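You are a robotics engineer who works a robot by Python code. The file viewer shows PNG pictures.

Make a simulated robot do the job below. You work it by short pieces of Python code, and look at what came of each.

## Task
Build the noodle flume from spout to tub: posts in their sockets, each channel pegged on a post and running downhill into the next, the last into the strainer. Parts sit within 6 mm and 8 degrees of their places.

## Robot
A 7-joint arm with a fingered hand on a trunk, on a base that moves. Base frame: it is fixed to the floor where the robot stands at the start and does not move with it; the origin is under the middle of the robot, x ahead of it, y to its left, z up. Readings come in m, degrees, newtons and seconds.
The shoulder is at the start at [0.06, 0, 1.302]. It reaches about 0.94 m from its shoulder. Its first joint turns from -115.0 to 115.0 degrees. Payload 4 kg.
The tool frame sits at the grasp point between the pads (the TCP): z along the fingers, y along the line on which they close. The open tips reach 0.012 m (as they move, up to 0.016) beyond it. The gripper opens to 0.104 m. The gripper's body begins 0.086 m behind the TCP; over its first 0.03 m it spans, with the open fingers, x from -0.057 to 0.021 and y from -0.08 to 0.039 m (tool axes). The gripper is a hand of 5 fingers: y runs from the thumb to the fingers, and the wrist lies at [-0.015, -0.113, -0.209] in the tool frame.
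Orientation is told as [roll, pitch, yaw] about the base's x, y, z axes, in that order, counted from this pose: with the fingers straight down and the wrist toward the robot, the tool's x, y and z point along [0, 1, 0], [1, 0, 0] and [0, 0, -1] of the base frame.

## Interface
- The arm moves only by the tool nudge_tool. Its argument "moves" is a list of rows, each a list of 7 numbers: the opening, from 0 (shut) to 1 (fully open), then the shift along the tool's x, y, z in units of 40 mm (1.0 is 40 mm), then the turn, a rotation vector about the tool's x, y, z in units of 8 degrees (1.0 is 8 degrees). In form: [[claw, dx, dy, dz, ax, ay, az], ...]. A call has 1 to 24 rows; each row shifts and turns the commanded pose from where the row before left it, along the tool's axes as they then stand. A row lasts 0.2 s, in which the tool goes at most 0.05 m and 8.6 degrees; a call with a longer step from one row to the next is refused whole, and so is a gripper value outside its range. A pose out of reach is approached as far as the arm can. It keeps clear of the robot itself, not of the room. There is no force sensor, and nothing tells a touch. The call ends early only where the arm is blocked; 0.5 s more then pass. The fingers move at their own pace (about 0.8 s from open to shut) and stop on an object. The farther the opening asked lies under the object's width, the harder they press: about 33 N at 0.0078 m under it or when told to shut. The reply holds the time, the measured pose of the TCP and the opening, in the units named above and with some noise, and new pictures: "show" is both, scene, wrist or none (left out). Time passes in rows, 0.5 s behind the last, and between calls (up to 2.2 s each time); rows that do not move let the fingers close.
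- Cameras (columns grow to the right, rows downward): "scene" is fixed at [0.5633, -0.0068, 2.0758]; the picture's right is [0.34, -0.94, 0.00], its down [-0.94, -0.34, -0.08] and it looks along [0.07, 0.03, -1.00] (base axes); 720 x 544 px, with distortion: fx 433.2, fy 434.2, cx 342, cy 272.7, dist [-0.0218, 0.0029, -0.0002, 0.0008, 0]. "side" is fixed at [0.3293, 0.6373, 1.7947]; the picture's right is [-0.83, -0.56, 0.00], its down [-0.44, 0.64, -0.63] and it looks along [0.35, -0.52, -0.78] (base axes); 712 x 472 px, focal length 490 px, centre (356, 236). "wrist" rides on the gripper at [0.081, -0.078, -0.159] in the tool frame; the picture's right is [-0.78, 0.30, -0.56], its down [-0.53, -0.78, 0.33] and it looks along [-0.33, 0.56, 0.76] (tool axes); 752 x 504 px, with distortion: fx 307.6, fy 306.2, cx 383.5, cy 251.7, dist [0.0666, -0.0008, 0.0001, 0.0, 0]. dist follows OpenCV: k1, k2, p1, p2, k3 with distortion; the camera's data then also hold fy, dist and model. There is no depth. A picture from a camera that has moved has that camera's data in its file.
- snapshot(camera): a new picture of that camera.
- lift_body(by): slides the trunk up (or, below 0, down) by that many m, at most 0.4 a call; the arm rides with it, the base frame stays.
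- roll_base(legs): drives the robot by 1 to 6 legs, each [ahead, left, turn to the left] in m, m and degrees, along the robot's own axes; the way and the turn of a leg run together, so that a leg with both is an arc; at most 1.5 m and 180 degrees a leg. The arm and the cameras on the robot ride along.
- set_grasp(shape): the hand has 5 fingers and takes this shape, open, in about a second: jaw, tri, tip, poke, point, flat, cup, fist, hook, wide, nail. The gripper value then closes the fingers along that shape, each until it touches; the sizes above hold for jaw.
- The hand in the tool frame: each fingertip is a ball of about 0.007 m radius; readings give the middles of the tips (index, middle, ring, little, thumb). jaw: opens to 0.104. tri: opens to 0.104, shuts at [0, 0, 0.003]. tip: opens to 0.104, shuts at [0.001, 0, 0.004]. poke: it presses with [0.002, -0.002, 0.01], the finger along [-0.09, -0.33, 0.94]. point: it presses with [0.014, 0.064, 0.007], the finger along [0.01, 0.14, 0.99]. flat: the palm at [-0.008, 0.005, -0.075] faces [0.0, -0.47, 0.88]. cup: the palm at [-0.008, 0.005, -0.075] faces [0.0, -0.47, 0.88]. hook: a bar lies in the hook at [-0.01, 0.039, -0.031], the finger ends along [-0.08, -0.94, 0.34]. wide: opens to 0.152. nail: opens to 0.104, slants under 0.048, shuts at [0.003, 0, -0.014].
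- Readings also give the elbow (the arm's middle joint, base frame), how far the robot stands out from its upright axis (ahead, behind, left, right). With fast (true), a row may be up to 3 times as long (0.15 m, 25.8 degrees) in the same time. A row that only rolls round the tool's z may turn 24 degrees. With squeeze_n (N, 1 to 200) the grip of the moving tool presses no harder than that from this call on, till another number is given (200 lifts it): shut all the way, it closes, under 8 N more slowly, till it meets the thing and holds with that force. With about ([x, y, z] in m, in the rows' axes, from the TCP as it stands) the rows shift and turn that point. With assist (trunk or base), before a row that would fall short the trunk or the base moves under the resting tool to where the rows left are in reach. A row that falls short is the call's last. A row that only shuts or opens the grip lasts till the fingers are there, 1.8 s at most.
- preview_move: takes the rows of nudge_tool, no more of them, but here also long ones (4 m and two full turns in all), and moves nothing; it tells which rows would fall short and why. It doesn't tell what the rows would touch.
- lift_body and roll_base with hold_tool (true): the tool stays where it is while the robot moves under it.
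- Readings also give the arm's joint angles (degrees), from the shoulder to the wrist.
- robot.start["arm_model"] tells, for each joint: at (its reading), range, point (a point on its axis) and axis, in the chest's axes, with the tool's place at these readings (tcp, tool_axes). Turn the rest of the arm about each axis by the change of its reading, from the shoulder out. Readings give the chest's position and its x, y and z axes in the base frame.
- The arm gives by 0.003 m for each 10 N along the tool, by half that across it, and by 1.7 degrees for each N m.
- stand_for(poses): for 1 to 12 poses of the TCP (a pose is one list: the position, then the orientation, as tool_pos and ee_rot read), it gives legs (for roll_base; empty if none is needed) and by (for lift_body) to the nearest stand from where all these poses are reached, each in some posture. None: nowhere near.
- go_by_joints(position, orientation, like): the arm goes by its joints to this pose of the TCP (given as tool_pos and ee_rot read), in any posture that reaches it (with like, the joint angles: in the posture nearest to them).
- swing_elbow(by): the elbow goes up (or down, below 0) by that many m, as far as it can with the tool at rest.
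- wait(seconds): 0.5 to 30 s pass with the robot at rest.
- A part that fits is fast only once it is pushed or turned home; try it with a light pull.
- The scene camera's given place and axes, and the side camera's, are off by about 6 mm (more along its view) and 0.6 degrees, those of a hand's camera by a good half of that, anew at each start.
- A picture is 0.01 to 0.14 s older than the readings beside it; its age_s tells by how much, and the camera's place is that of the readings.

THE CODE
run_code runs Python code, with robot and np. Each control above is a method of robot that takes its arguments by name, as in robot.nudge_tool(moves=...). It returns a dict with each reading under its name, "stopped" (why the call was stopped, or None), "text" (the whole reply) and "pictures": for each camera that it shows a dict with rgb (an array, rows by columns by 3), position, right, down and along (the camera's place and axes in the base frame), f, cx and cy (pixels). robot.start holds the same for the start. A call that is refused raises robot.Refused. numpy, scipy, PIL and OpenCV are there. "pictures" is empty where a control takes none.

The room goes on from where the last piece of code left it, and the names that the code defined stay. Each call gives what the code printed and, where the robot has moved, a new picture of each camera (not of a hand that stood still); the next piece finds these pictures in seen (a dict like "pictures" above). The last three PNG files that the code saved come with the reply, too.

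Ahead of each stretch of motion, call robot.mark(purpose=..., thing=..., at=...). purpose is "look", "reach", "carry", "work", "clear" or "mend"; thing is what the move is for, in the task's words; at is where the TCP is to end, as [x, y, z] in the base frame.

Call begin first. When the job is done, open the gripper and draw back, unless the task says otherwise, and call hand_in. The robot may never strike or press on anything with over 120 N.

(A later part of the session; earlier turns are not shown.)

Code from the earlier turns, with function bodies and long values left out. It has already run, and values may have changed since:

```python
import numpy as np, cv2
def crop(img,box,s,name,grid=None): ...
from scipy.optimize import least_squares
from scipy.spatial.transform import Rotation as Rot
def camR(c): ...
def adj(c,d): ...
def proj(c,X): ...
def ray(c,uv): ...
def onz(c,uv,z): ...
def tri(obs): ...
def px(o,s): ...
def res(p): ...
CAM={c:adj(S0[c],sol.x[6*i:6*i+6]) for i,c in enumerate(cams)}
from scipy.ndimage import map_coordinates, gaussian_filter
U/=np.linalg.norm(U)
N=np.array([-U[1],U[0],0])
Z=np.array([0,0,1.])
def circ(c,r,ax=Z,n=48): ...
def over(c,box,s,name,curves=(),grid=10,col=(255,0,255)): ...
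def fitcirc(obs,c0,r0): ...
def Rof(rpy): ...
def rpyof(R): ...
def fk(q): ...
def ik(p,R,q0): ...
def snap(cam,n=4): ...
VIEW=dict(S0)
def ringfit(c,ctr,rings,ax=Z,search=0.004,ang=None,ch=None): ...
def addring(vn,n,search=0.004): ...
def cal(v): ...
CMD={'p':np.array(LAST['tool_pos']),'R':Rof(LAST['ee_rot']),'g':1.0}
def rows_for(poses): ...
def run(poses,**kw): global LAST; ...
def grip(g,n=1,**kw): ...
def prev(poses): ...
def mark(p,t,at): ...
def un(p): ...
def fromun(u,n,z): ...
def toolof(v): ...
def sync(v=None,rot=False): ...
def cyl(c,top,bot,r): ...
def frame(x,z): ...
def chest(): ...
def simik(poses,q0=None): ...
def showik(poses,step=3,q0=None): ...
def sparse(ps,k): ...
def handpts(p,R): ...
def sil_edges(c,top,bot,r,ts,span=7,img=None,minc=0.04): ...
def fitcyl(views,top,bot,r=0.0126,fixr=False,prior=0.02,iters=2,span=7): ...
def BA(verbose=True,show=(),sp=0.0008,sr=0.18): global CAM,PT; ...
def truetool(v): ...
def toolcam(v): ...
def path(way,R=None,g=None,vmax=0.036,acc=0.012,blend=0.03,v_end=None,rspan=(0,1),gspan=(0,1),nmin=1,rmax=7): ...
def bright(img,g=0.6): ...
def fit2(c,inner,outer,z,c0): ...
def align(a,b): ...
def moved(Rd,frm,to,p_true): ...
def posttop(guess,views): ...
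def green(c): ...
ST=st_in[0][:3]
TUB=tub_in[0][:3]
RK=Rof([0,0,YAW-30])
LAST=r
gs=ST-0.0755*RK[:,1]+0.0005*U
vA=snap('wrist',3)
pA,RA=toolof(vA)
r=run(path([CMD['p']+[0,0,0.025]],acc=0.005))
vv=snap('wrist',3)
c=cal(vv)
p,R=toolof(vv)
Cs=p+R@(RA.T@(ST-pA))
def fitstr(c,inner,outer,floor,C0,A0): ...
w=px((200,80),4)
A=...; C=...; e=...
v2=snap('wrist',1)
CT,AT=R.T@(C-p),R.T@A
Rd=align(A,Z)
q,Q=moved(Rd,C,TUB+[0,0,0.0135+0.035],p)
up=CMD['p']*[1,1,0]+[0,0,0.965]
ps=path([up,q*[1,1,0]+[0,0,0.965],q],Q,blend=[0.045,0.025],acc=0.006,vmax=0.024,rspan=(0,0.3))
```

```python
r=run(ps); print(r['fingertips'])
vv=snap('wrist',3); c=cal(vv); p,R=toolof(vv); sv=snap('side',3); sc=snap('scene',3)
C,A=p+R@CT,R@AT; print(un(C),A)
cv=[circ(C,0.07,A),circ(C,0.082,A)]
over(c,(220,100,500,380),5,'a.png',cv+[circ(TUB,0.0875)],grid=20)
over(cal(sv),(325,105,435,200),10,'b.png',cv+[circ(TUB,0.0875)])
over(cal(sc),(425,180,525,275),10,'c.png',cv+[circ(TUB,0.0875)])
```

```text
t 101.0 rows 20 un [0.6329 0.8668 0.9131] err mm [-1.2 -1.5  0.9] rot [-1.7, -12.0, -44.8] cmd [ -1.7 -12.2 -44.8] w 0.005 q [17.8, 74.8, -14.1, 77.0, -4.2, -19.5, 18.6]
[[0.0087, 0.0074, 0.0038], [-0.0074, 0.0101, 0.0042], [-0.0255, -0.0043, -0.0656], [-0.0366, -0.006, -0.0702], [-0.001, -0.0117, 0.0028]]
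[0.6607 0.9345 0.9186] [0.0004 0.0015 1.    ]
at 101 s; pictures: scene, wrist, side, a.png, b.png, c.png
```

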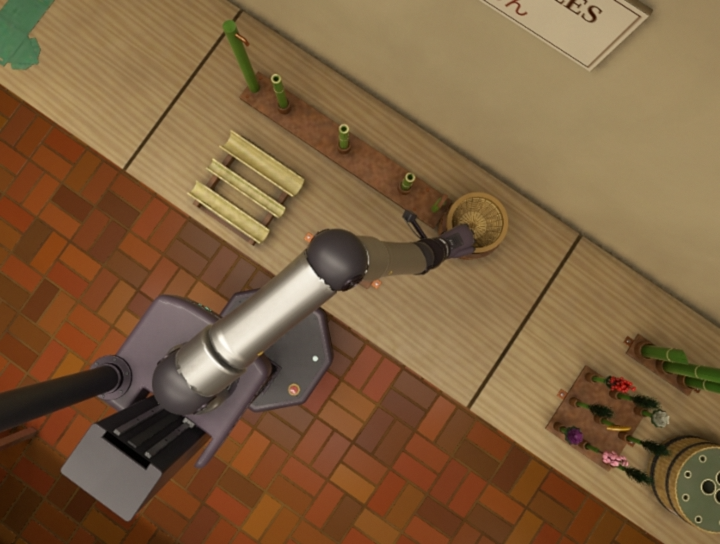

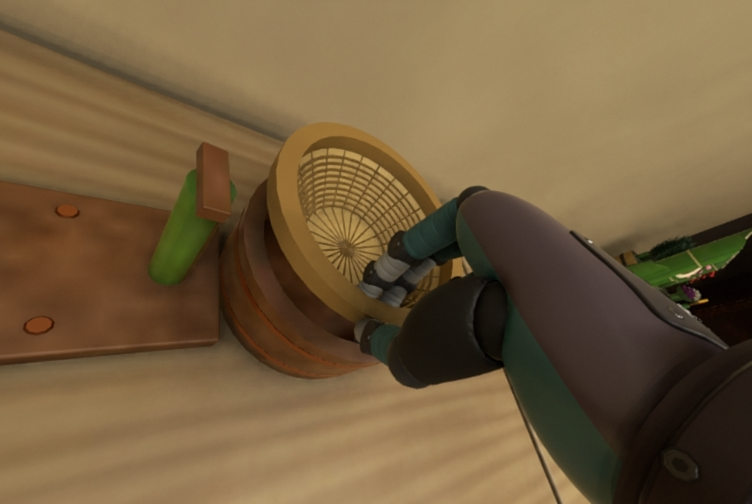

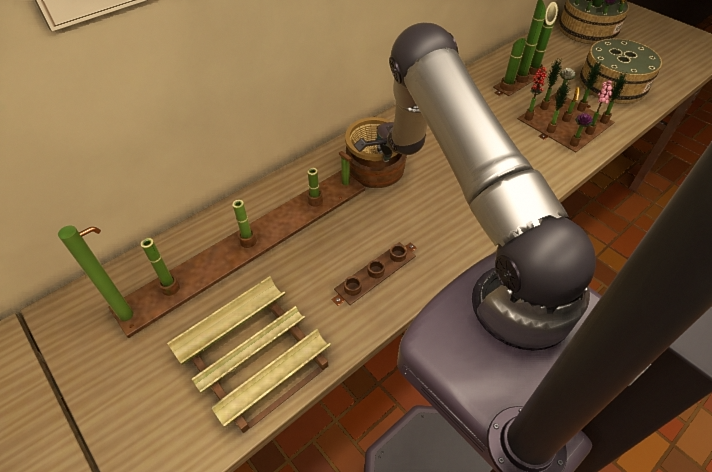

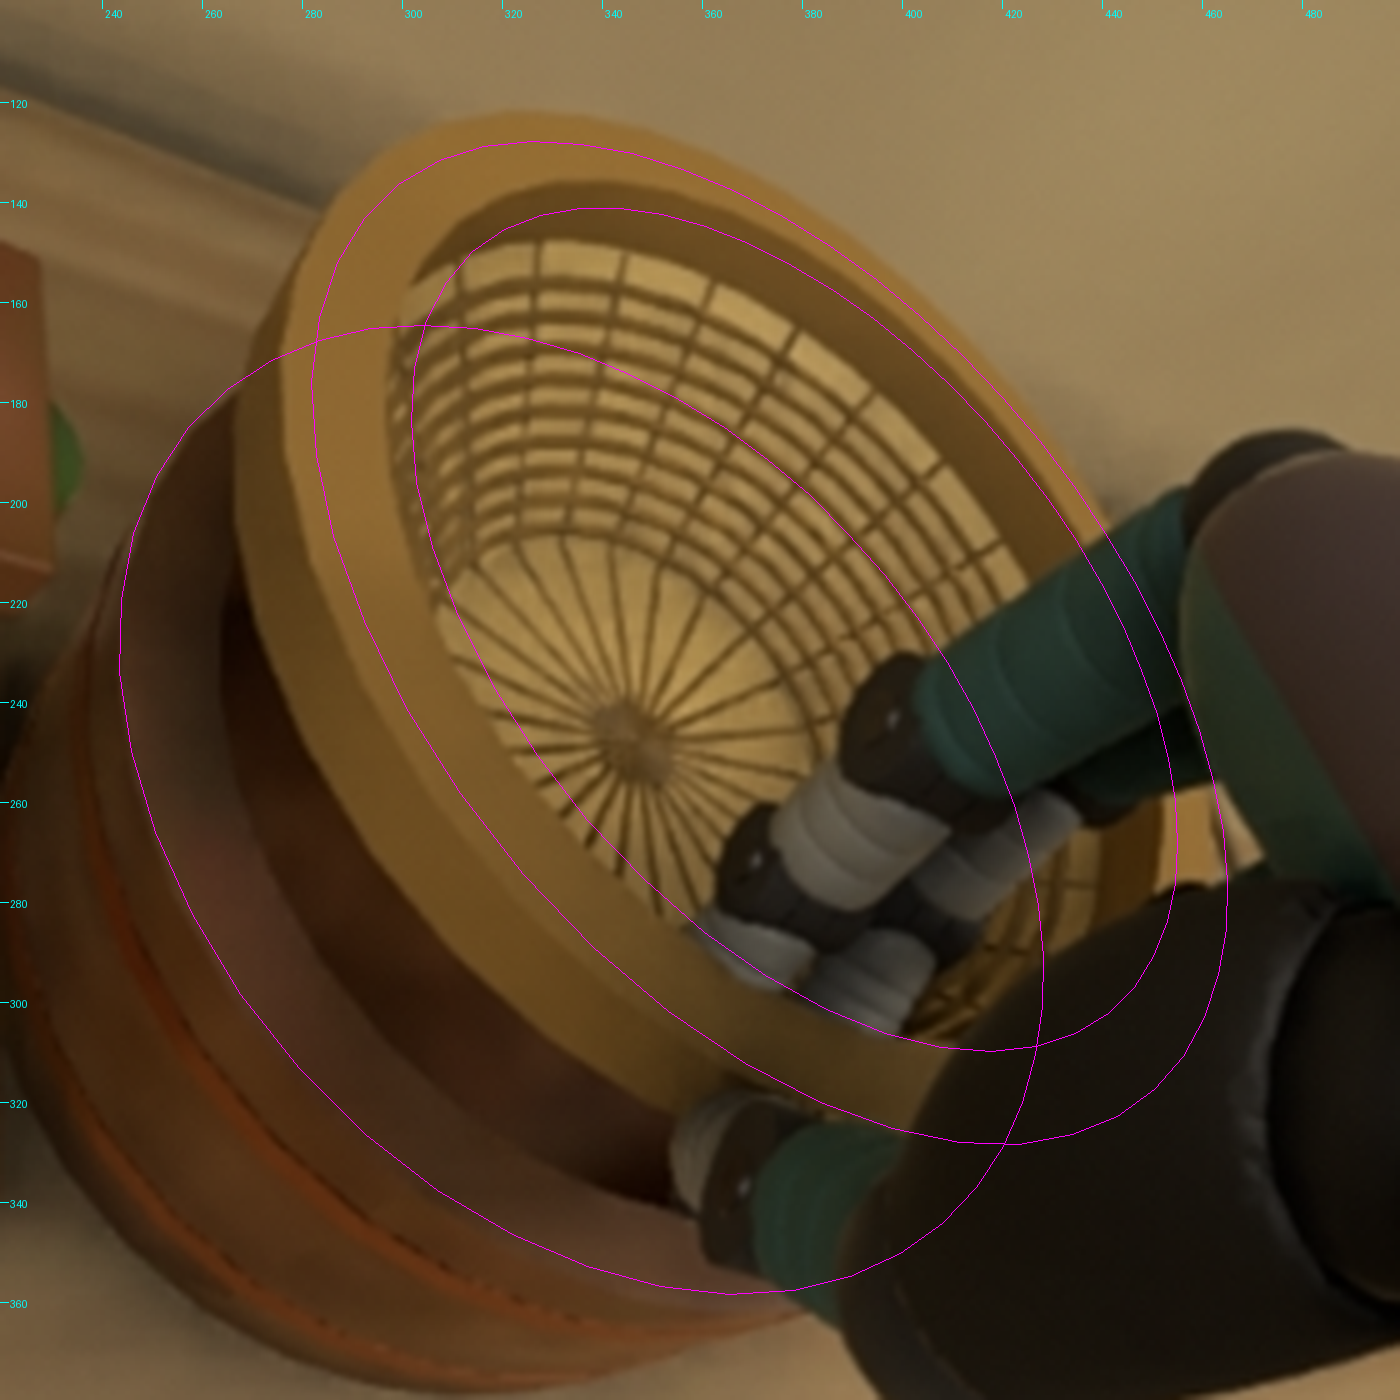

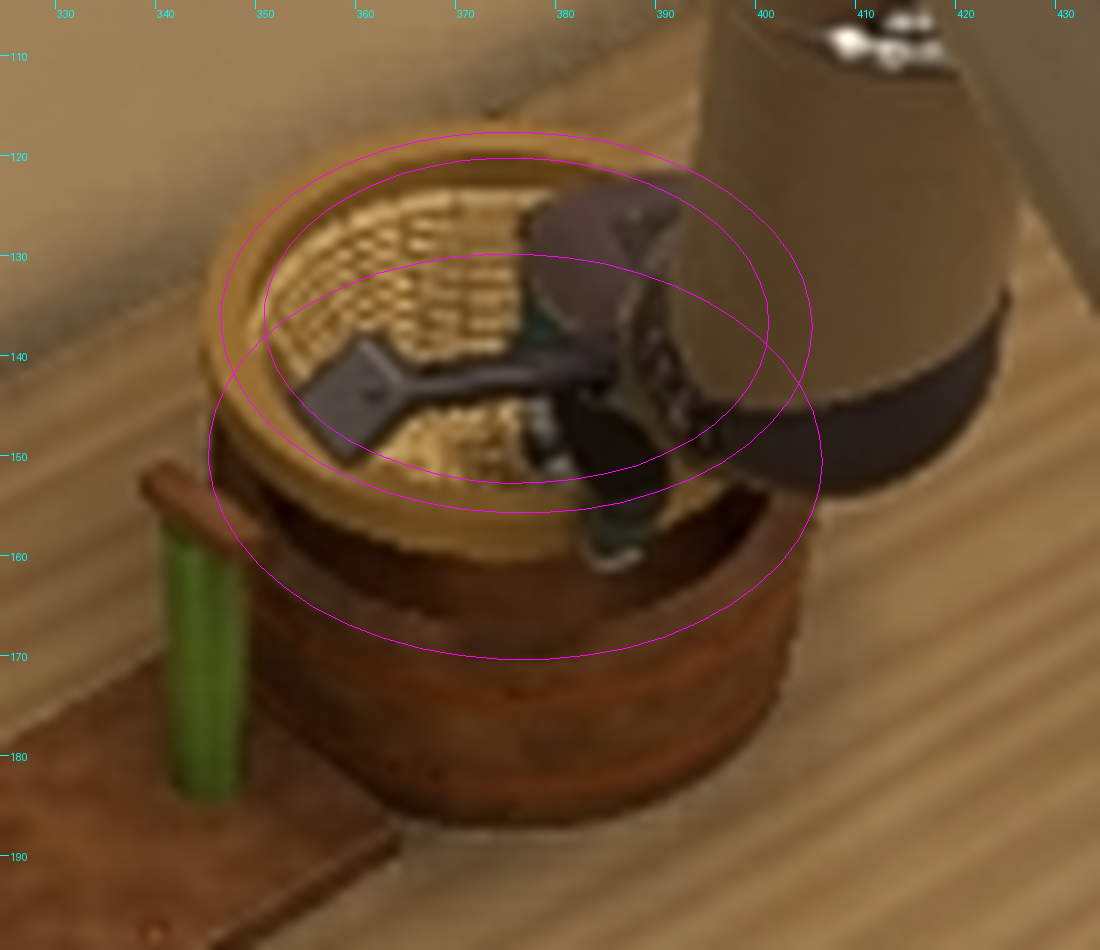

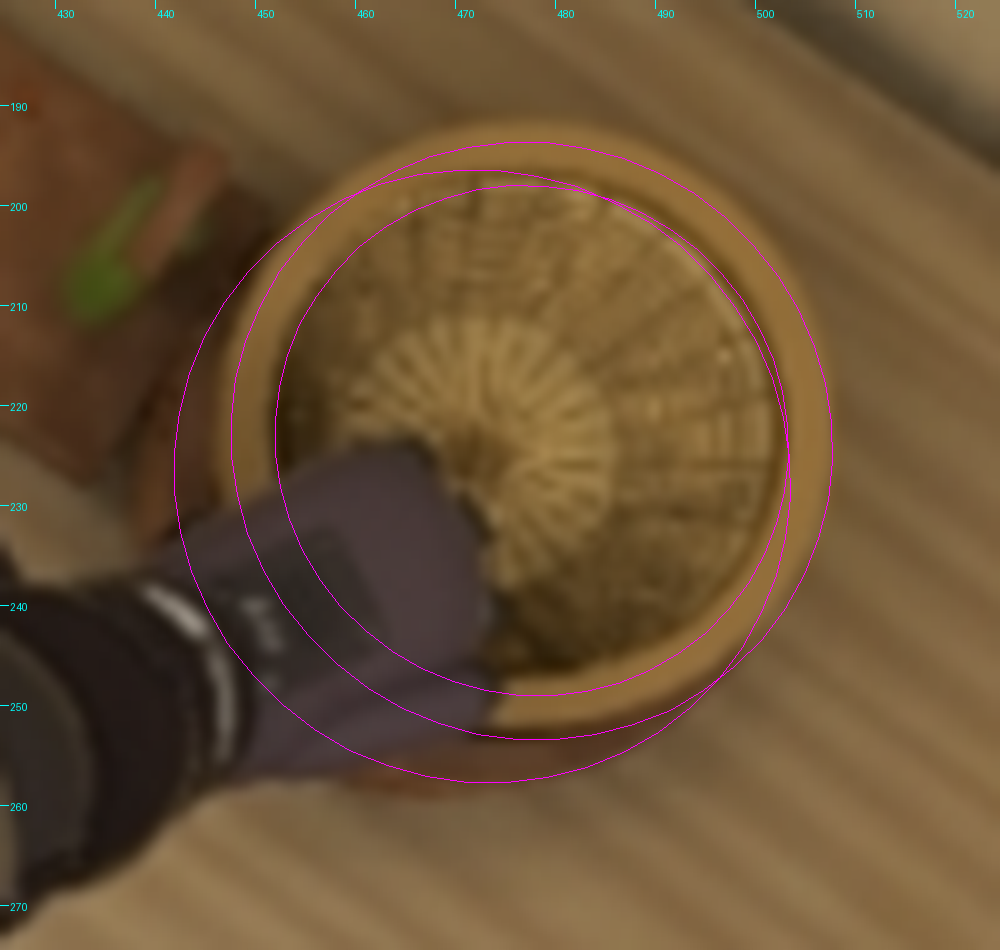

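```python
w=px((220,100),5)
C,A,e=fitstr(c,[w(*q) for q in [(585,181),(750,220),(900,335),(410,290),(388,420),(440,620),(560,805),(680,925),(1163,830),(880,1037)]],[w(*q) for q in [(520,111),(320,220),(281,380),(800,205),(1000,380),(1215,830)]],w(632,742),C,A)
print(un(C),'tilt',np.degrees(np.arccos(A[2])),A@U,A@N,'centre in tool',R.T@(C-p),e)
CT,AT=R.T@(C-p),R.T@A
q,Q=moved(align(A,Z),C,TUB+[0,0,0.0135+0.003],p)
th_=q-CMD['p']+p+Q@np.array(LAST['fingertips'][4]); print('thumb centre',un(th_),np.linalg.norm((th_-TUB)[:2]),'tub top',TUB[2])
```

```text
[0.6561 0.9344 0.9206] tilt 1.2773312239449084 0.005968192094769399 -0.021478001160288127 centre in tool [0.0124 0.0713 0.0051] 0.7412774205274074
thumb centre [0.6331 0.8568 0.8729] 0.08311539846753398 tub top 0.8694868397549078
at 101 s; pictures: none, as the robot has not moved
```

```python
yh=R[:,1]*[1,1,0]; yh/=np.linalg.norm(yh)
At=Z+np.tan(np.radians(2.5))*yh
q,Q=moved(align(A,At),C,TUB+[0,0,0.0135+0.004]+0.0005*yh,p)
th_=q-CMD['p']+p+Q@np.array(LAST['fingertips'][4]); print('thumb centre',un(th_))
mark('carry','strainer',q)
r=run(path([q+[0,0,0.014],q],Q,acc=0.004,vmax=0.009,blend=0.008,rspan=(0,0.6))); print(r['fingertips'])
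mark('clear','strainer',q+[0,0,0.06])
grip(0.4)
vv=snap('wrist',3); c=cal(vv); sc=snap('scene',3)
Cs=TUB+[0,0,0.0135]; cv=[circ(Cs,0.07),circ(Cs,0.082)]
over(c,(220,100,500,380),4,'a.png',cv+[circ(TUB,0.0875)],grid=20)
over(cal(sc),(425,180,525,275),10,'c.png',cv)
```

```text
thumb centre [0.6332 0.8568 0.8775]
t 102.4 rows 5 un [0.6395 0.8681 0.8847] err mm [-0.9 -0.3  1.7] rot [-2.4, -8.7, -44.7] cmd [ -2.7  -8.8 -44.5] w 0.005 q [19.6, 78.7, -12.8, 71.3, -5.9, -14.7, 18.5]
[[0.0074, 0.006, 0.0044], [-0.0089, 0.0089, 0.0035], [-0.0255, -0.0043, -0.0656], [-0.0366, -0.006, -0.0702], [0.0008, -0.0124, 0.0025]]
t 104.1 rows 1 un [0.6402 0.8676 0.8823] err mm [-0.2 -0.8 -0.7] rot [-2.5, -8.7, -44.7] cmd [ -2.7  -8.8 -44.5] w 0.0419 q [19.6, 78.9, -12.9, 71.2, -5.7, -14.9, 18.5]
[[0.0081, 0.0277, 0.0042], [-0.0081, 0.0279, 0.0038], [-0.0248, -0.006, -0.056], [-0.0359, -0.0079, -0.0615], [-0.0006, -0.0277, 0.0026]]
at 104 s; pictures: scene, wrist, side, a.png, c.png
```

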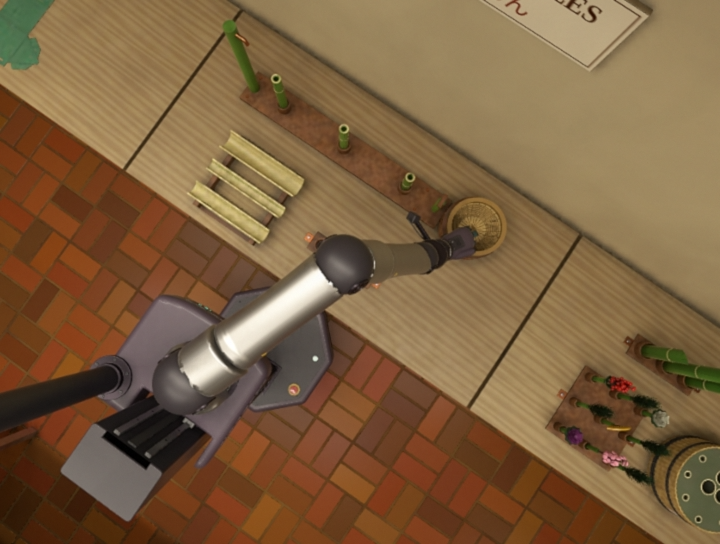

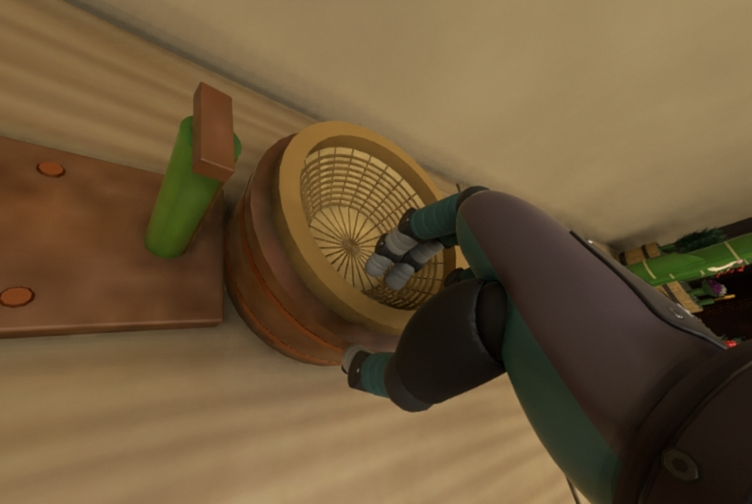

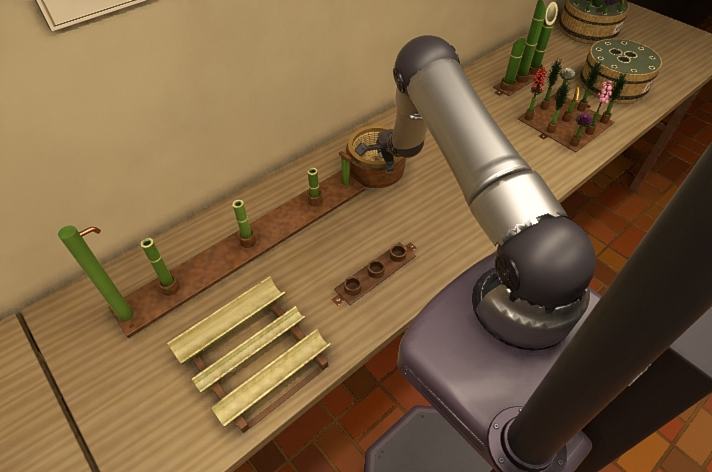

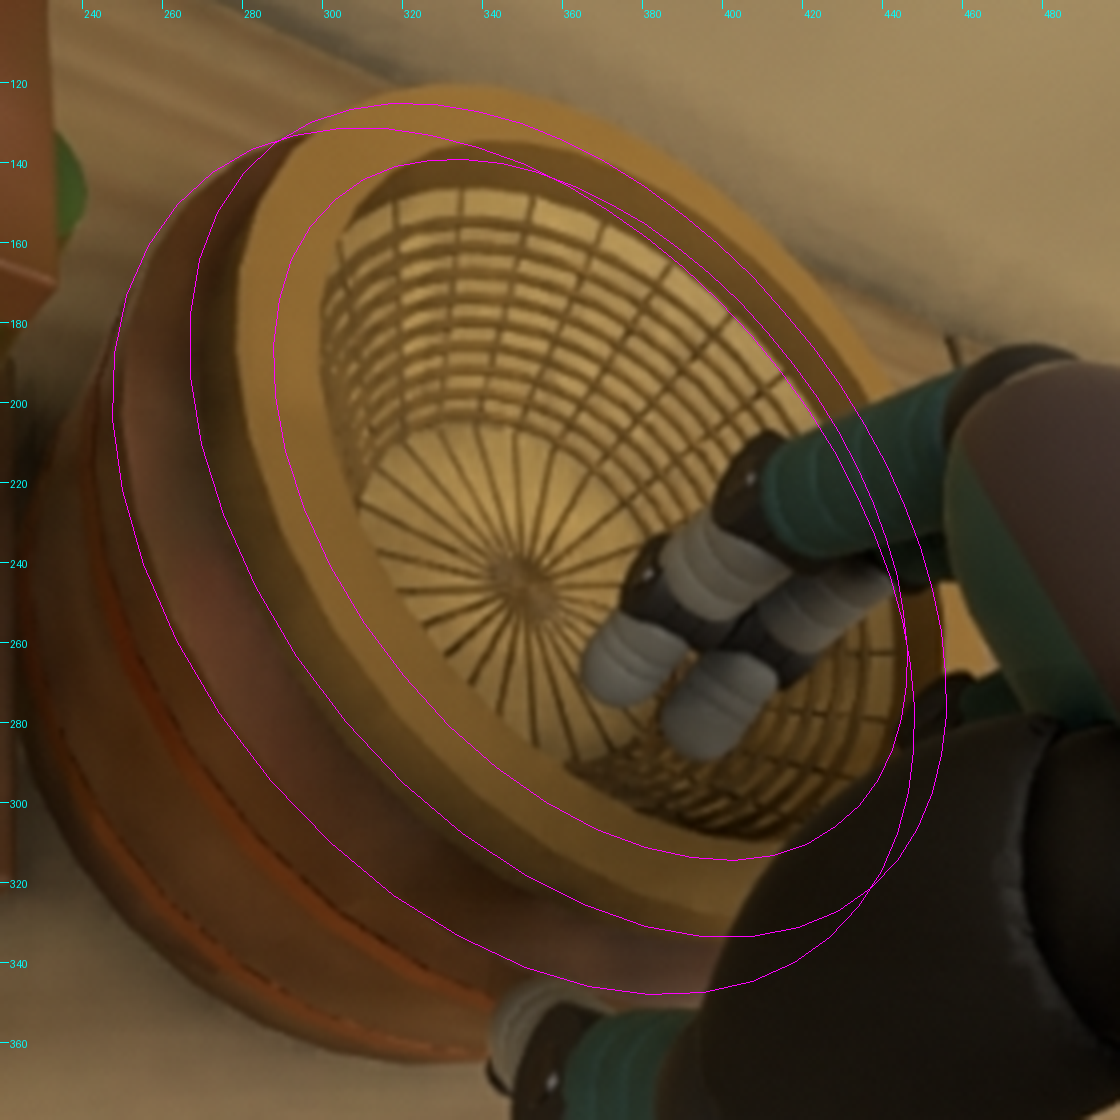

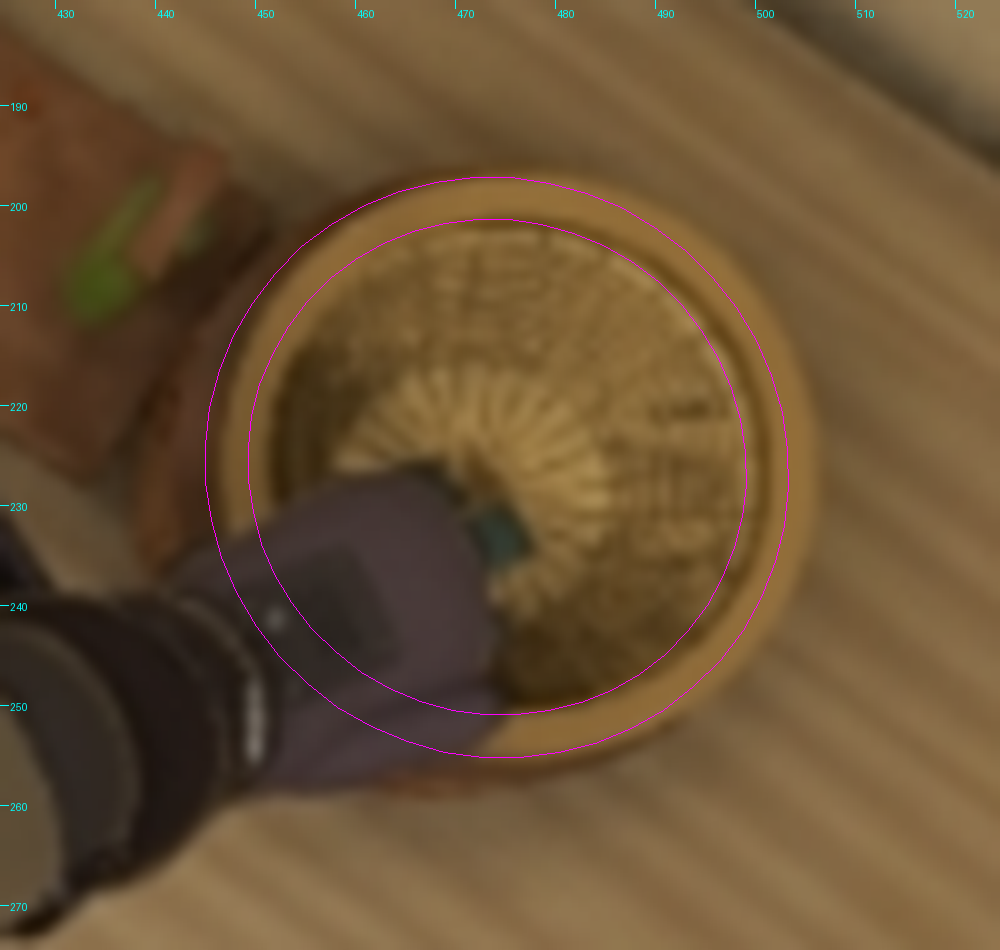

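```python
sv=snap('side',4); vv=snap('wrist',4); sc=snap('scene',4); c=cal(vv); p,R=toolof(vv)
w=px((220,100),4)
C,A,e=fitstr(c,[w(*q) for q in [(480,142),(640,190),(780,310),(340,225),(321,350),(360,520),(450,660),(570,770),(943,620),(740,840)]],[w(*q) for q in [(450,85),(290,155),(237,320),(700,185),(850,340),(700,915)]],w(522,588),Cs,Z)
print(un(C),'tilt',np.degrees(np.arccos(A[2])),A@U,A@N,e,'offset',(un(C)-un(TUB))*1000)
cv=[circ(C,0.07,A),circ(C,0.082,A),circ(C-A*0.0135,0.082,A),circ(TUB,0.0875)]
cb=dict(c); cb['rgb']=bright(c['rgb'])
over(cb,(220,100,480,380),5,'a.png',cv,grid=20)
over(cal(sv),(335,115,425,195),12,'b.png',cv)
over(cal(sc),(425,180,525,275),10,'c.png',cv)
```

```text
[0.6661 0.9349 0.8892] tilt 0.09941619184600446 -0.0016135873480942788 -0.0006379994066679173 0.962619139104969 offset [ 3.8393  0.2476 19.6941]
at 104 s; pictures: a.png, b.png, c.png
```

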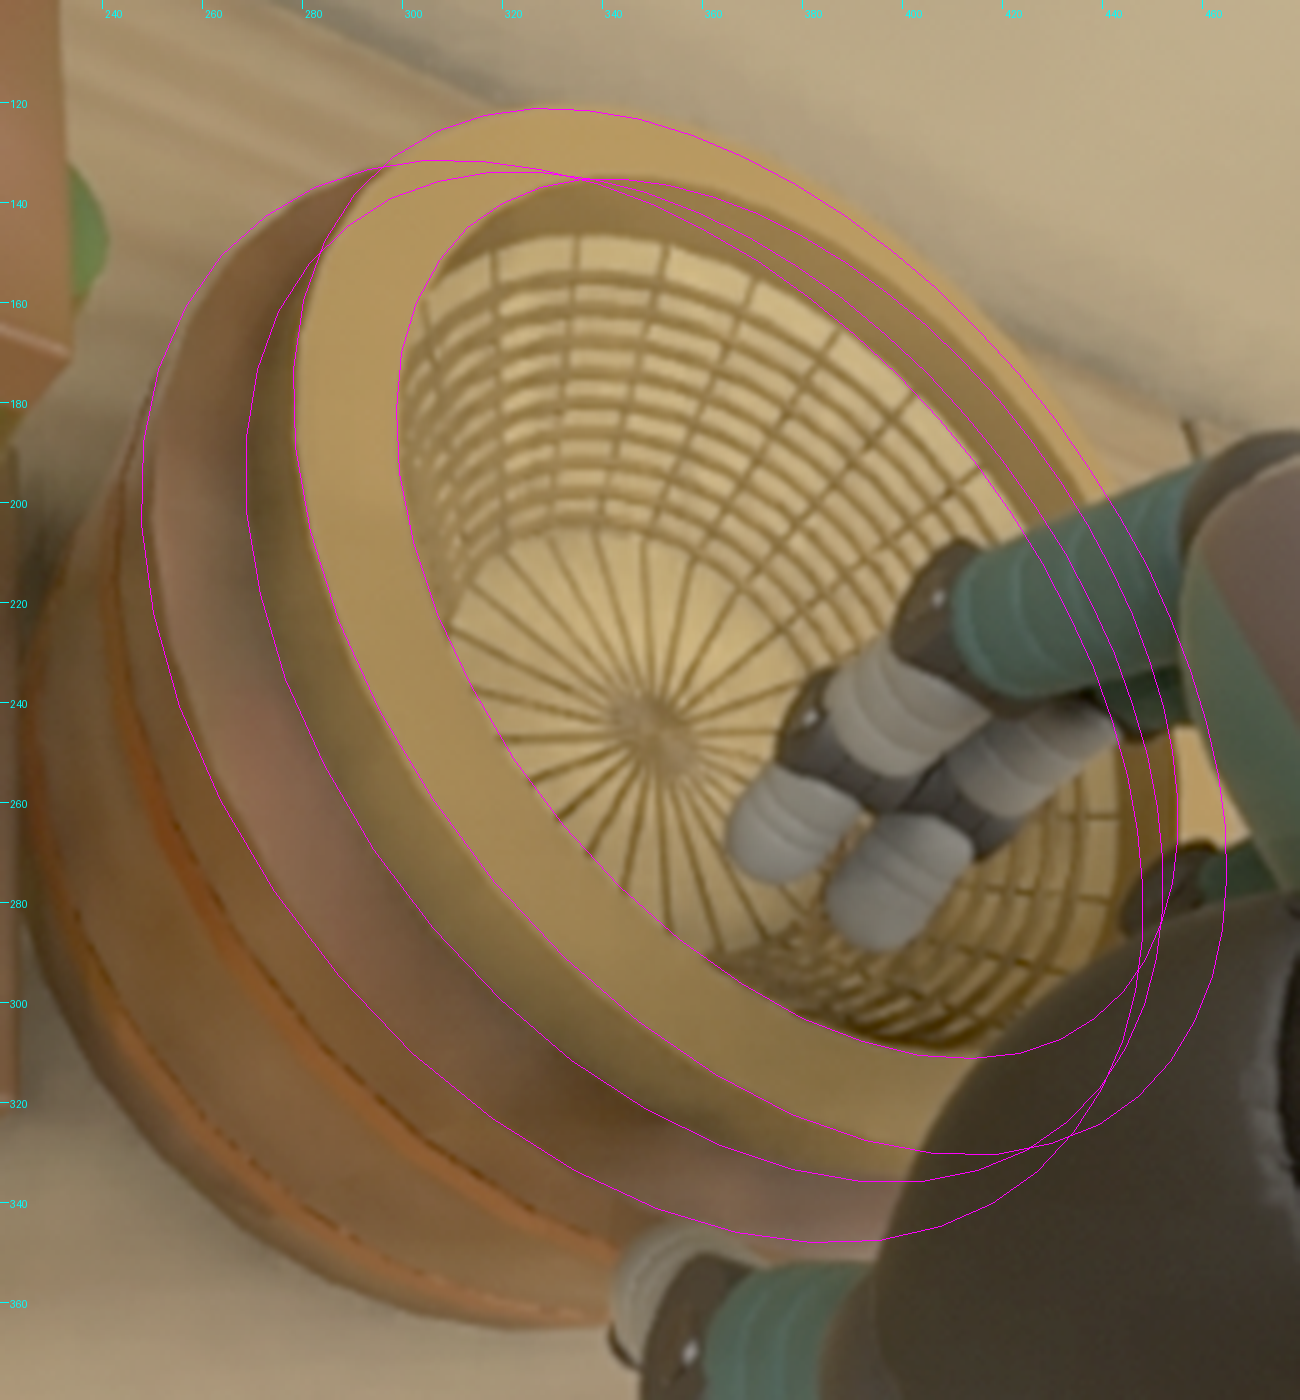

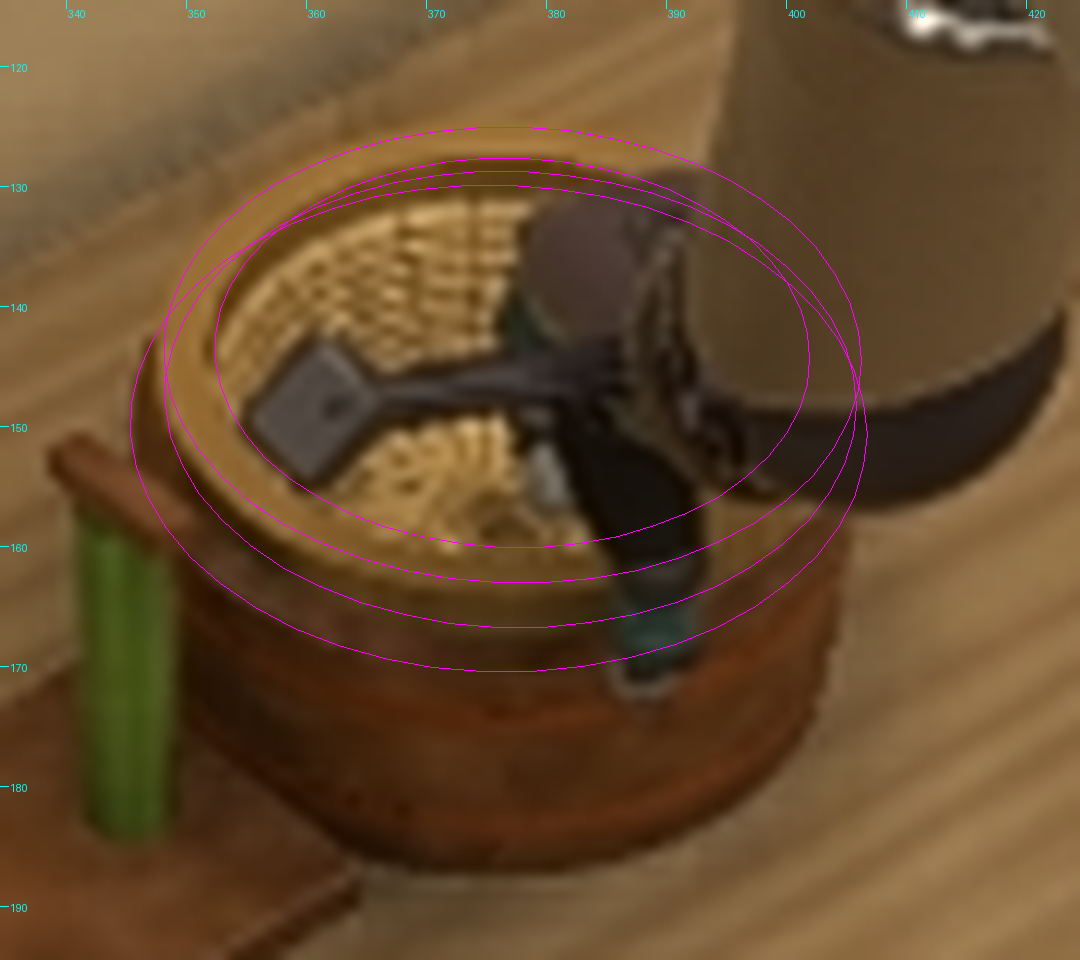

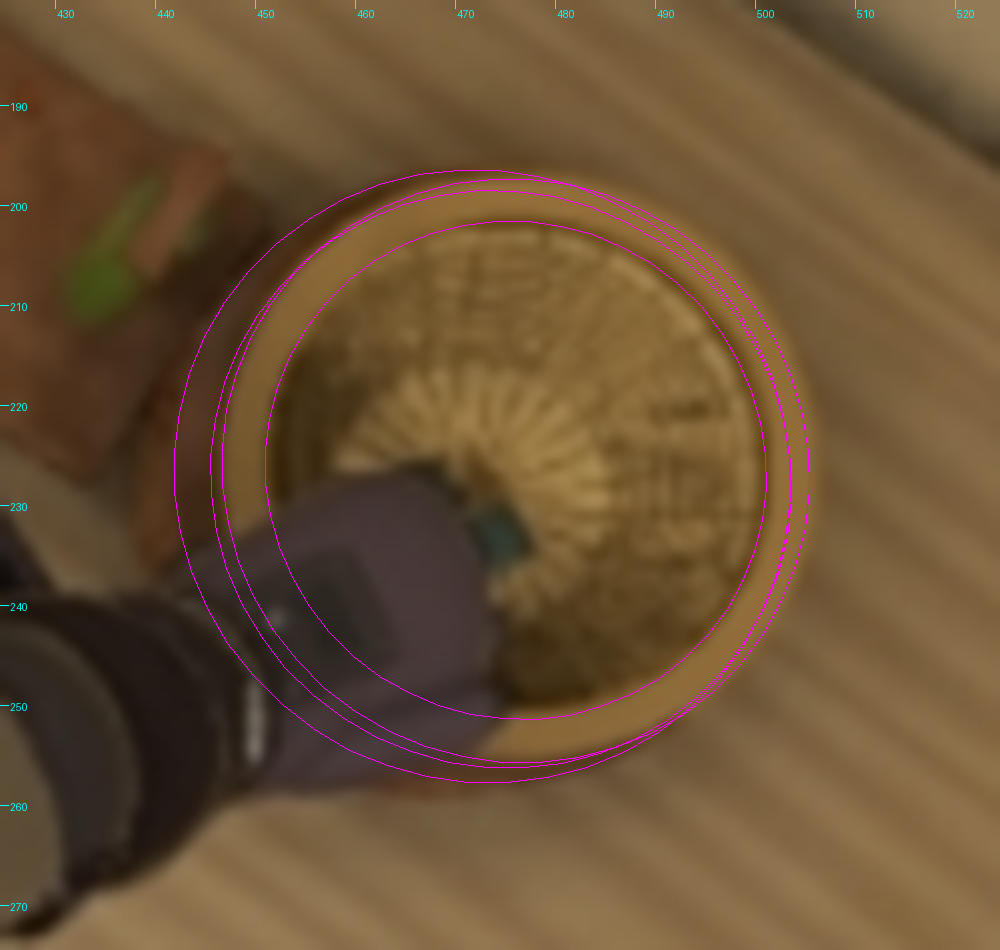

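```python
def circ_edges(c,C,r,A,angs,sign,span=3,ch=(0.4,0.5,0.1),minc=6):
    g=gaussian_filter(c['rgb'].astype(float)@np.array(ch),0.5)
    a=U-A*(U@A); a/=np.linalg.norm(a); b=np.cross(A,a); out=[]
    for t in np.radians(angs):
        d=np.cos(t)*a+np.sin(t)*b; tg=-np.sin(t)*a+np.cos(t)*b
        p0=proj(c,C+r*d); T=proj(c,C+r*d+0.001*tg)-p0; T/=np.linalg.norm(T); nn=np.array([-T[1],T[0]])
        if nn@(proj(c,C+(r+0.002)*d)-p0)<0: nn=-nn
        k=np.arange(-span-0.7,span+0.71,0.1); q=p0+np.outer(k,nn)
        if q.min()<1 or q[:,0].max()>g.shape[1]-2 or q[:,1].max()>g.shape[0]-2: continue
        pr=np.mean([map_coordinates(g,[q[:,1]+j*T[1],q[:,0]+j*T[0]],order=3) for j in (-1,0,1)],0)
        dd=sign*(pr[14:]-pr[:-14]); i=np.argmax(dd)
        if dd[i]>minc and 0<i<len(dd)-1: out.append(q[i+7])
    return out
def fit3(obs,C0,r0,tilt=False):
    def f(x):
        C=x[:3]; A=np.array([x[3],x[4],1.]); A/=np.linalg.norm(A); out=[]
        for c,pts,k in obs:
            for uv in pts:
                d=ray(c,uv); q=c['position']+d*((C-c['position'])@A)/(d@A); e=q-C; e/=np.linalg.norm(e); on=C+e*x[5+k]
                out.append(np.sign(np.linalg.norm(q-C)-x[5+k])*np.linalg.norm(proj(c,on)-uv)/(0.7 if c['name']=='wrist' else 0.3))
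        return np.r_[out,x[3:5]*(10 if tilt else 1e4)]
    s=least_squares(f,np.r_[C0,0,0,r0],x_scale=0.001,loss='soft_l1'); print([len(o[1]) for o in obs],'centre',un(s.x[:3]),'tilt',np.degrees(s.x[3:5]).round(1),'r',s.x[5:],'rms',np.std(s.fun).round(2)); return s.x
cs,cc=cal(sv),cal(sc)
obs=[(c,circ_edges(c,C,0.07,Z,np.arange(60,135,5),1),0),(c,circ_edges(c,C,0.082,Z,np.arange(160,230,5),-1),1),
     (cs,circ_edges(cs,C,0.07,Z,np.arange(30,125,5),1,1.5),0),(cs,circ_edges(cs,C,0.082,Z,np.arange(140,230,5),-1,1.5),1),
     (cc,circ_edges(cc,C,0.07,Z,np.arange(-60,190,8),1,1.2),0),(cc,circ_edges(cc,C,0.082,Z,np.arange(-60,190,8),-1,1.2),1)]
xs=fit3(obs,C,[0.07,0.082]); _=fit3(obs,C,[0.07,0.082],True)
c4=cal(VIEW['w4'])
obs=[(c4,circ_edges(c4,TUB,0.0755,Z,np.arange(0,360,8),1,3),0),(CAM['side'],circ_edges(CAM['side'],TUB,0.0755,Z,np.arange(0,360,8),1,1.5),0),(CAM['scene'],circ_edges(CAM['scene'],TUB,0.0755,Z,np.arange(0,360,8),1,1.5),0)]
xt=fit3(obs,TUB,[0.0755]); xt2=fit3(obs[1:],TUB,[0.0755])
obs=[(CAM['side'],circ_edges(CAM['side'],ST,0.07,Z,np.arange(-40,110,5),1,1.5),0),(CAM['scene'],circ_edges(CAM['scene'],ST,0.07,Z,np.arange(0,360,8),1,1.2),0),(CAM['scene'],circ_edges(CAM['scene'],ST,0.082,Z,np.arange(0,360,8),-1,1.2),1)]
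_=fit3(obs,ST,[0.07,0.082])
```

```text
[15, 14, 19, 18, 31, 32] centre [0.6669 0.9378 0.887 ] tilt [-0.  0.] r [0.0705 0.0824] rms 1.66
[15, 14, 19, 18, 31, 32] centre [0.6674 0.9384 0.8859] tilt [-1.5  1.6] r [0.0695 0.0813] rms 1.06
[44, 44, 45] centre [0.6622 0.9344 0.8692] tilt [0. 0.] r [0.0752] rms 0.5
[44, 45] centre [0.6622 0.9345 0.8695] tilt [-0. -0.] r [0.075] rms 0.45
[30, 41, 39] centre [0.812  0.6887 0.8536] tilt [-0. -0.] r [0.0704 0.0818] rms 0.72
at 104 s; pictures: none, as the robot has not moved
```

```python
TUB=xt[:3].copy()
d=-0.79*U-0.61*N; d/=np.linalg.norm(d)
CMD['p']=(p+np.array(LAST['tool_pos']))/2
tipi=np.array([0.0083,0.0333,0.004]); Rc=CMD['R']
def at_r(r_): return TUB*[1,1,0]+d*r_+[0,0,0.8772]-Rc@tipi
ps=path([at_r(0.048),at_r(0.0632)],g=0.5,acc=0.003,vmax=0.007,blend=0.006,gspan=(0,0.3),v_end=0.6)
for p_,R_,g_ in ps:
    hw=0.0277+(g_-0.4)*0.055
    print([ (round(np.linalg.norm((p_+R_@t-TUB)[:2]),4),round((p_+R_@t)[2],4)) for t in ([0.0083,hw,0.004],[-0.0083,hw,0.004],[0,-hw,0.003])])
mark('mend','strainer',at_r(0.0632))
r=run(ps); print(r['fingertips'])
sv=snap('side',4); vv=snap('wrist',4); sc=snap('scene',4); c=cal(vv); cs,cc=cal(sv),cal(sc)
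C=TUB+[0,0,0.0135]; cv=[circ(C,0.07),circ(C,0.082),circ(TUB,0.0875)]
over(c,(240,80,520,380),4,'a.png',cv,grid=20)
over(cs,(335,115,425,195),12,'b.png',cv)
over(cc,(425,180,525,275),10,'c.png',cv)
```

```text
[(np.float64(0.041), np.float64(0.8822)), (np.float64(0.0455), np.float64(0.883)), (np.float64(0.0988), np.float64(0.8748))]
[(np.float64(0.0403), np.float64(0.8813)), (np.float64(0.0431), np.float64(0.8821)), (np.float64(0.1023), np.float64(0.8732))]
[(np.float64(0.0408), np.float64(0.8802)), (np.float64(0.0415), np.float64(0.881)), (np.float64(0.1061), np.float64(0.8714))]
[(np.float64(0.044), np.float64(0.8788)), (np.float64(0.0425), np.float64(0.8795)), (np.float64(0.1081), np.float64(0.87))]
[(np.float64(0.0483), np.float64(0.8776)), (np.float64(0.0452), np.float64(0.8784)), (np.float64(0.1112), np.float64(0.8688))]
[(np.float64(0.0541), np.float64(0.8772)), (np.float64(0.0502), np.float64(0.8779)), (np.float64(0.1164), np.float64(0.8684))]
[(np.float64(0.0587), np.float64(0.8772)), (np.float64(0.0546), np.float64(0.8779)), (np.float64(0.1208), np.float64(0.8684))]
[(np.float64(0.0618), np.float64(0.8772)), (np.float64(0.0576), np.float64(0.8779)), (np.float64(0.1238), np.float64(0.8684))]
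[(np.float64(0.0633), np.float64(0.8772)), (np.float64(0.059), np.float64(0.8779)), (np.float64(0.1253), np.float64(0.8684))]
t 106.6 rows 9 un [0.6032 0.8624 0.875 ] err mm [ 0.5 -0.2 -1.4] rot [-2.5, -8.8, -44.9] cmd [ -2.7  -8.8 -44.5] w 0.0521 q [13.3, 78.9, -16.2, 75.5, 0.4, -17.6, 18.8]
[[0.0086, 0.0355, 0.0045], [-0.0075, 0.033, 0.0037], [-0.0255, -0.0063, -0.0549], [-0.0359, -0.0079, -0.0615], [-0.0008, -0.033, 0.0024]]
at 107 s; pictures: scene, wrist, side, a.png, b.png, c.png
```

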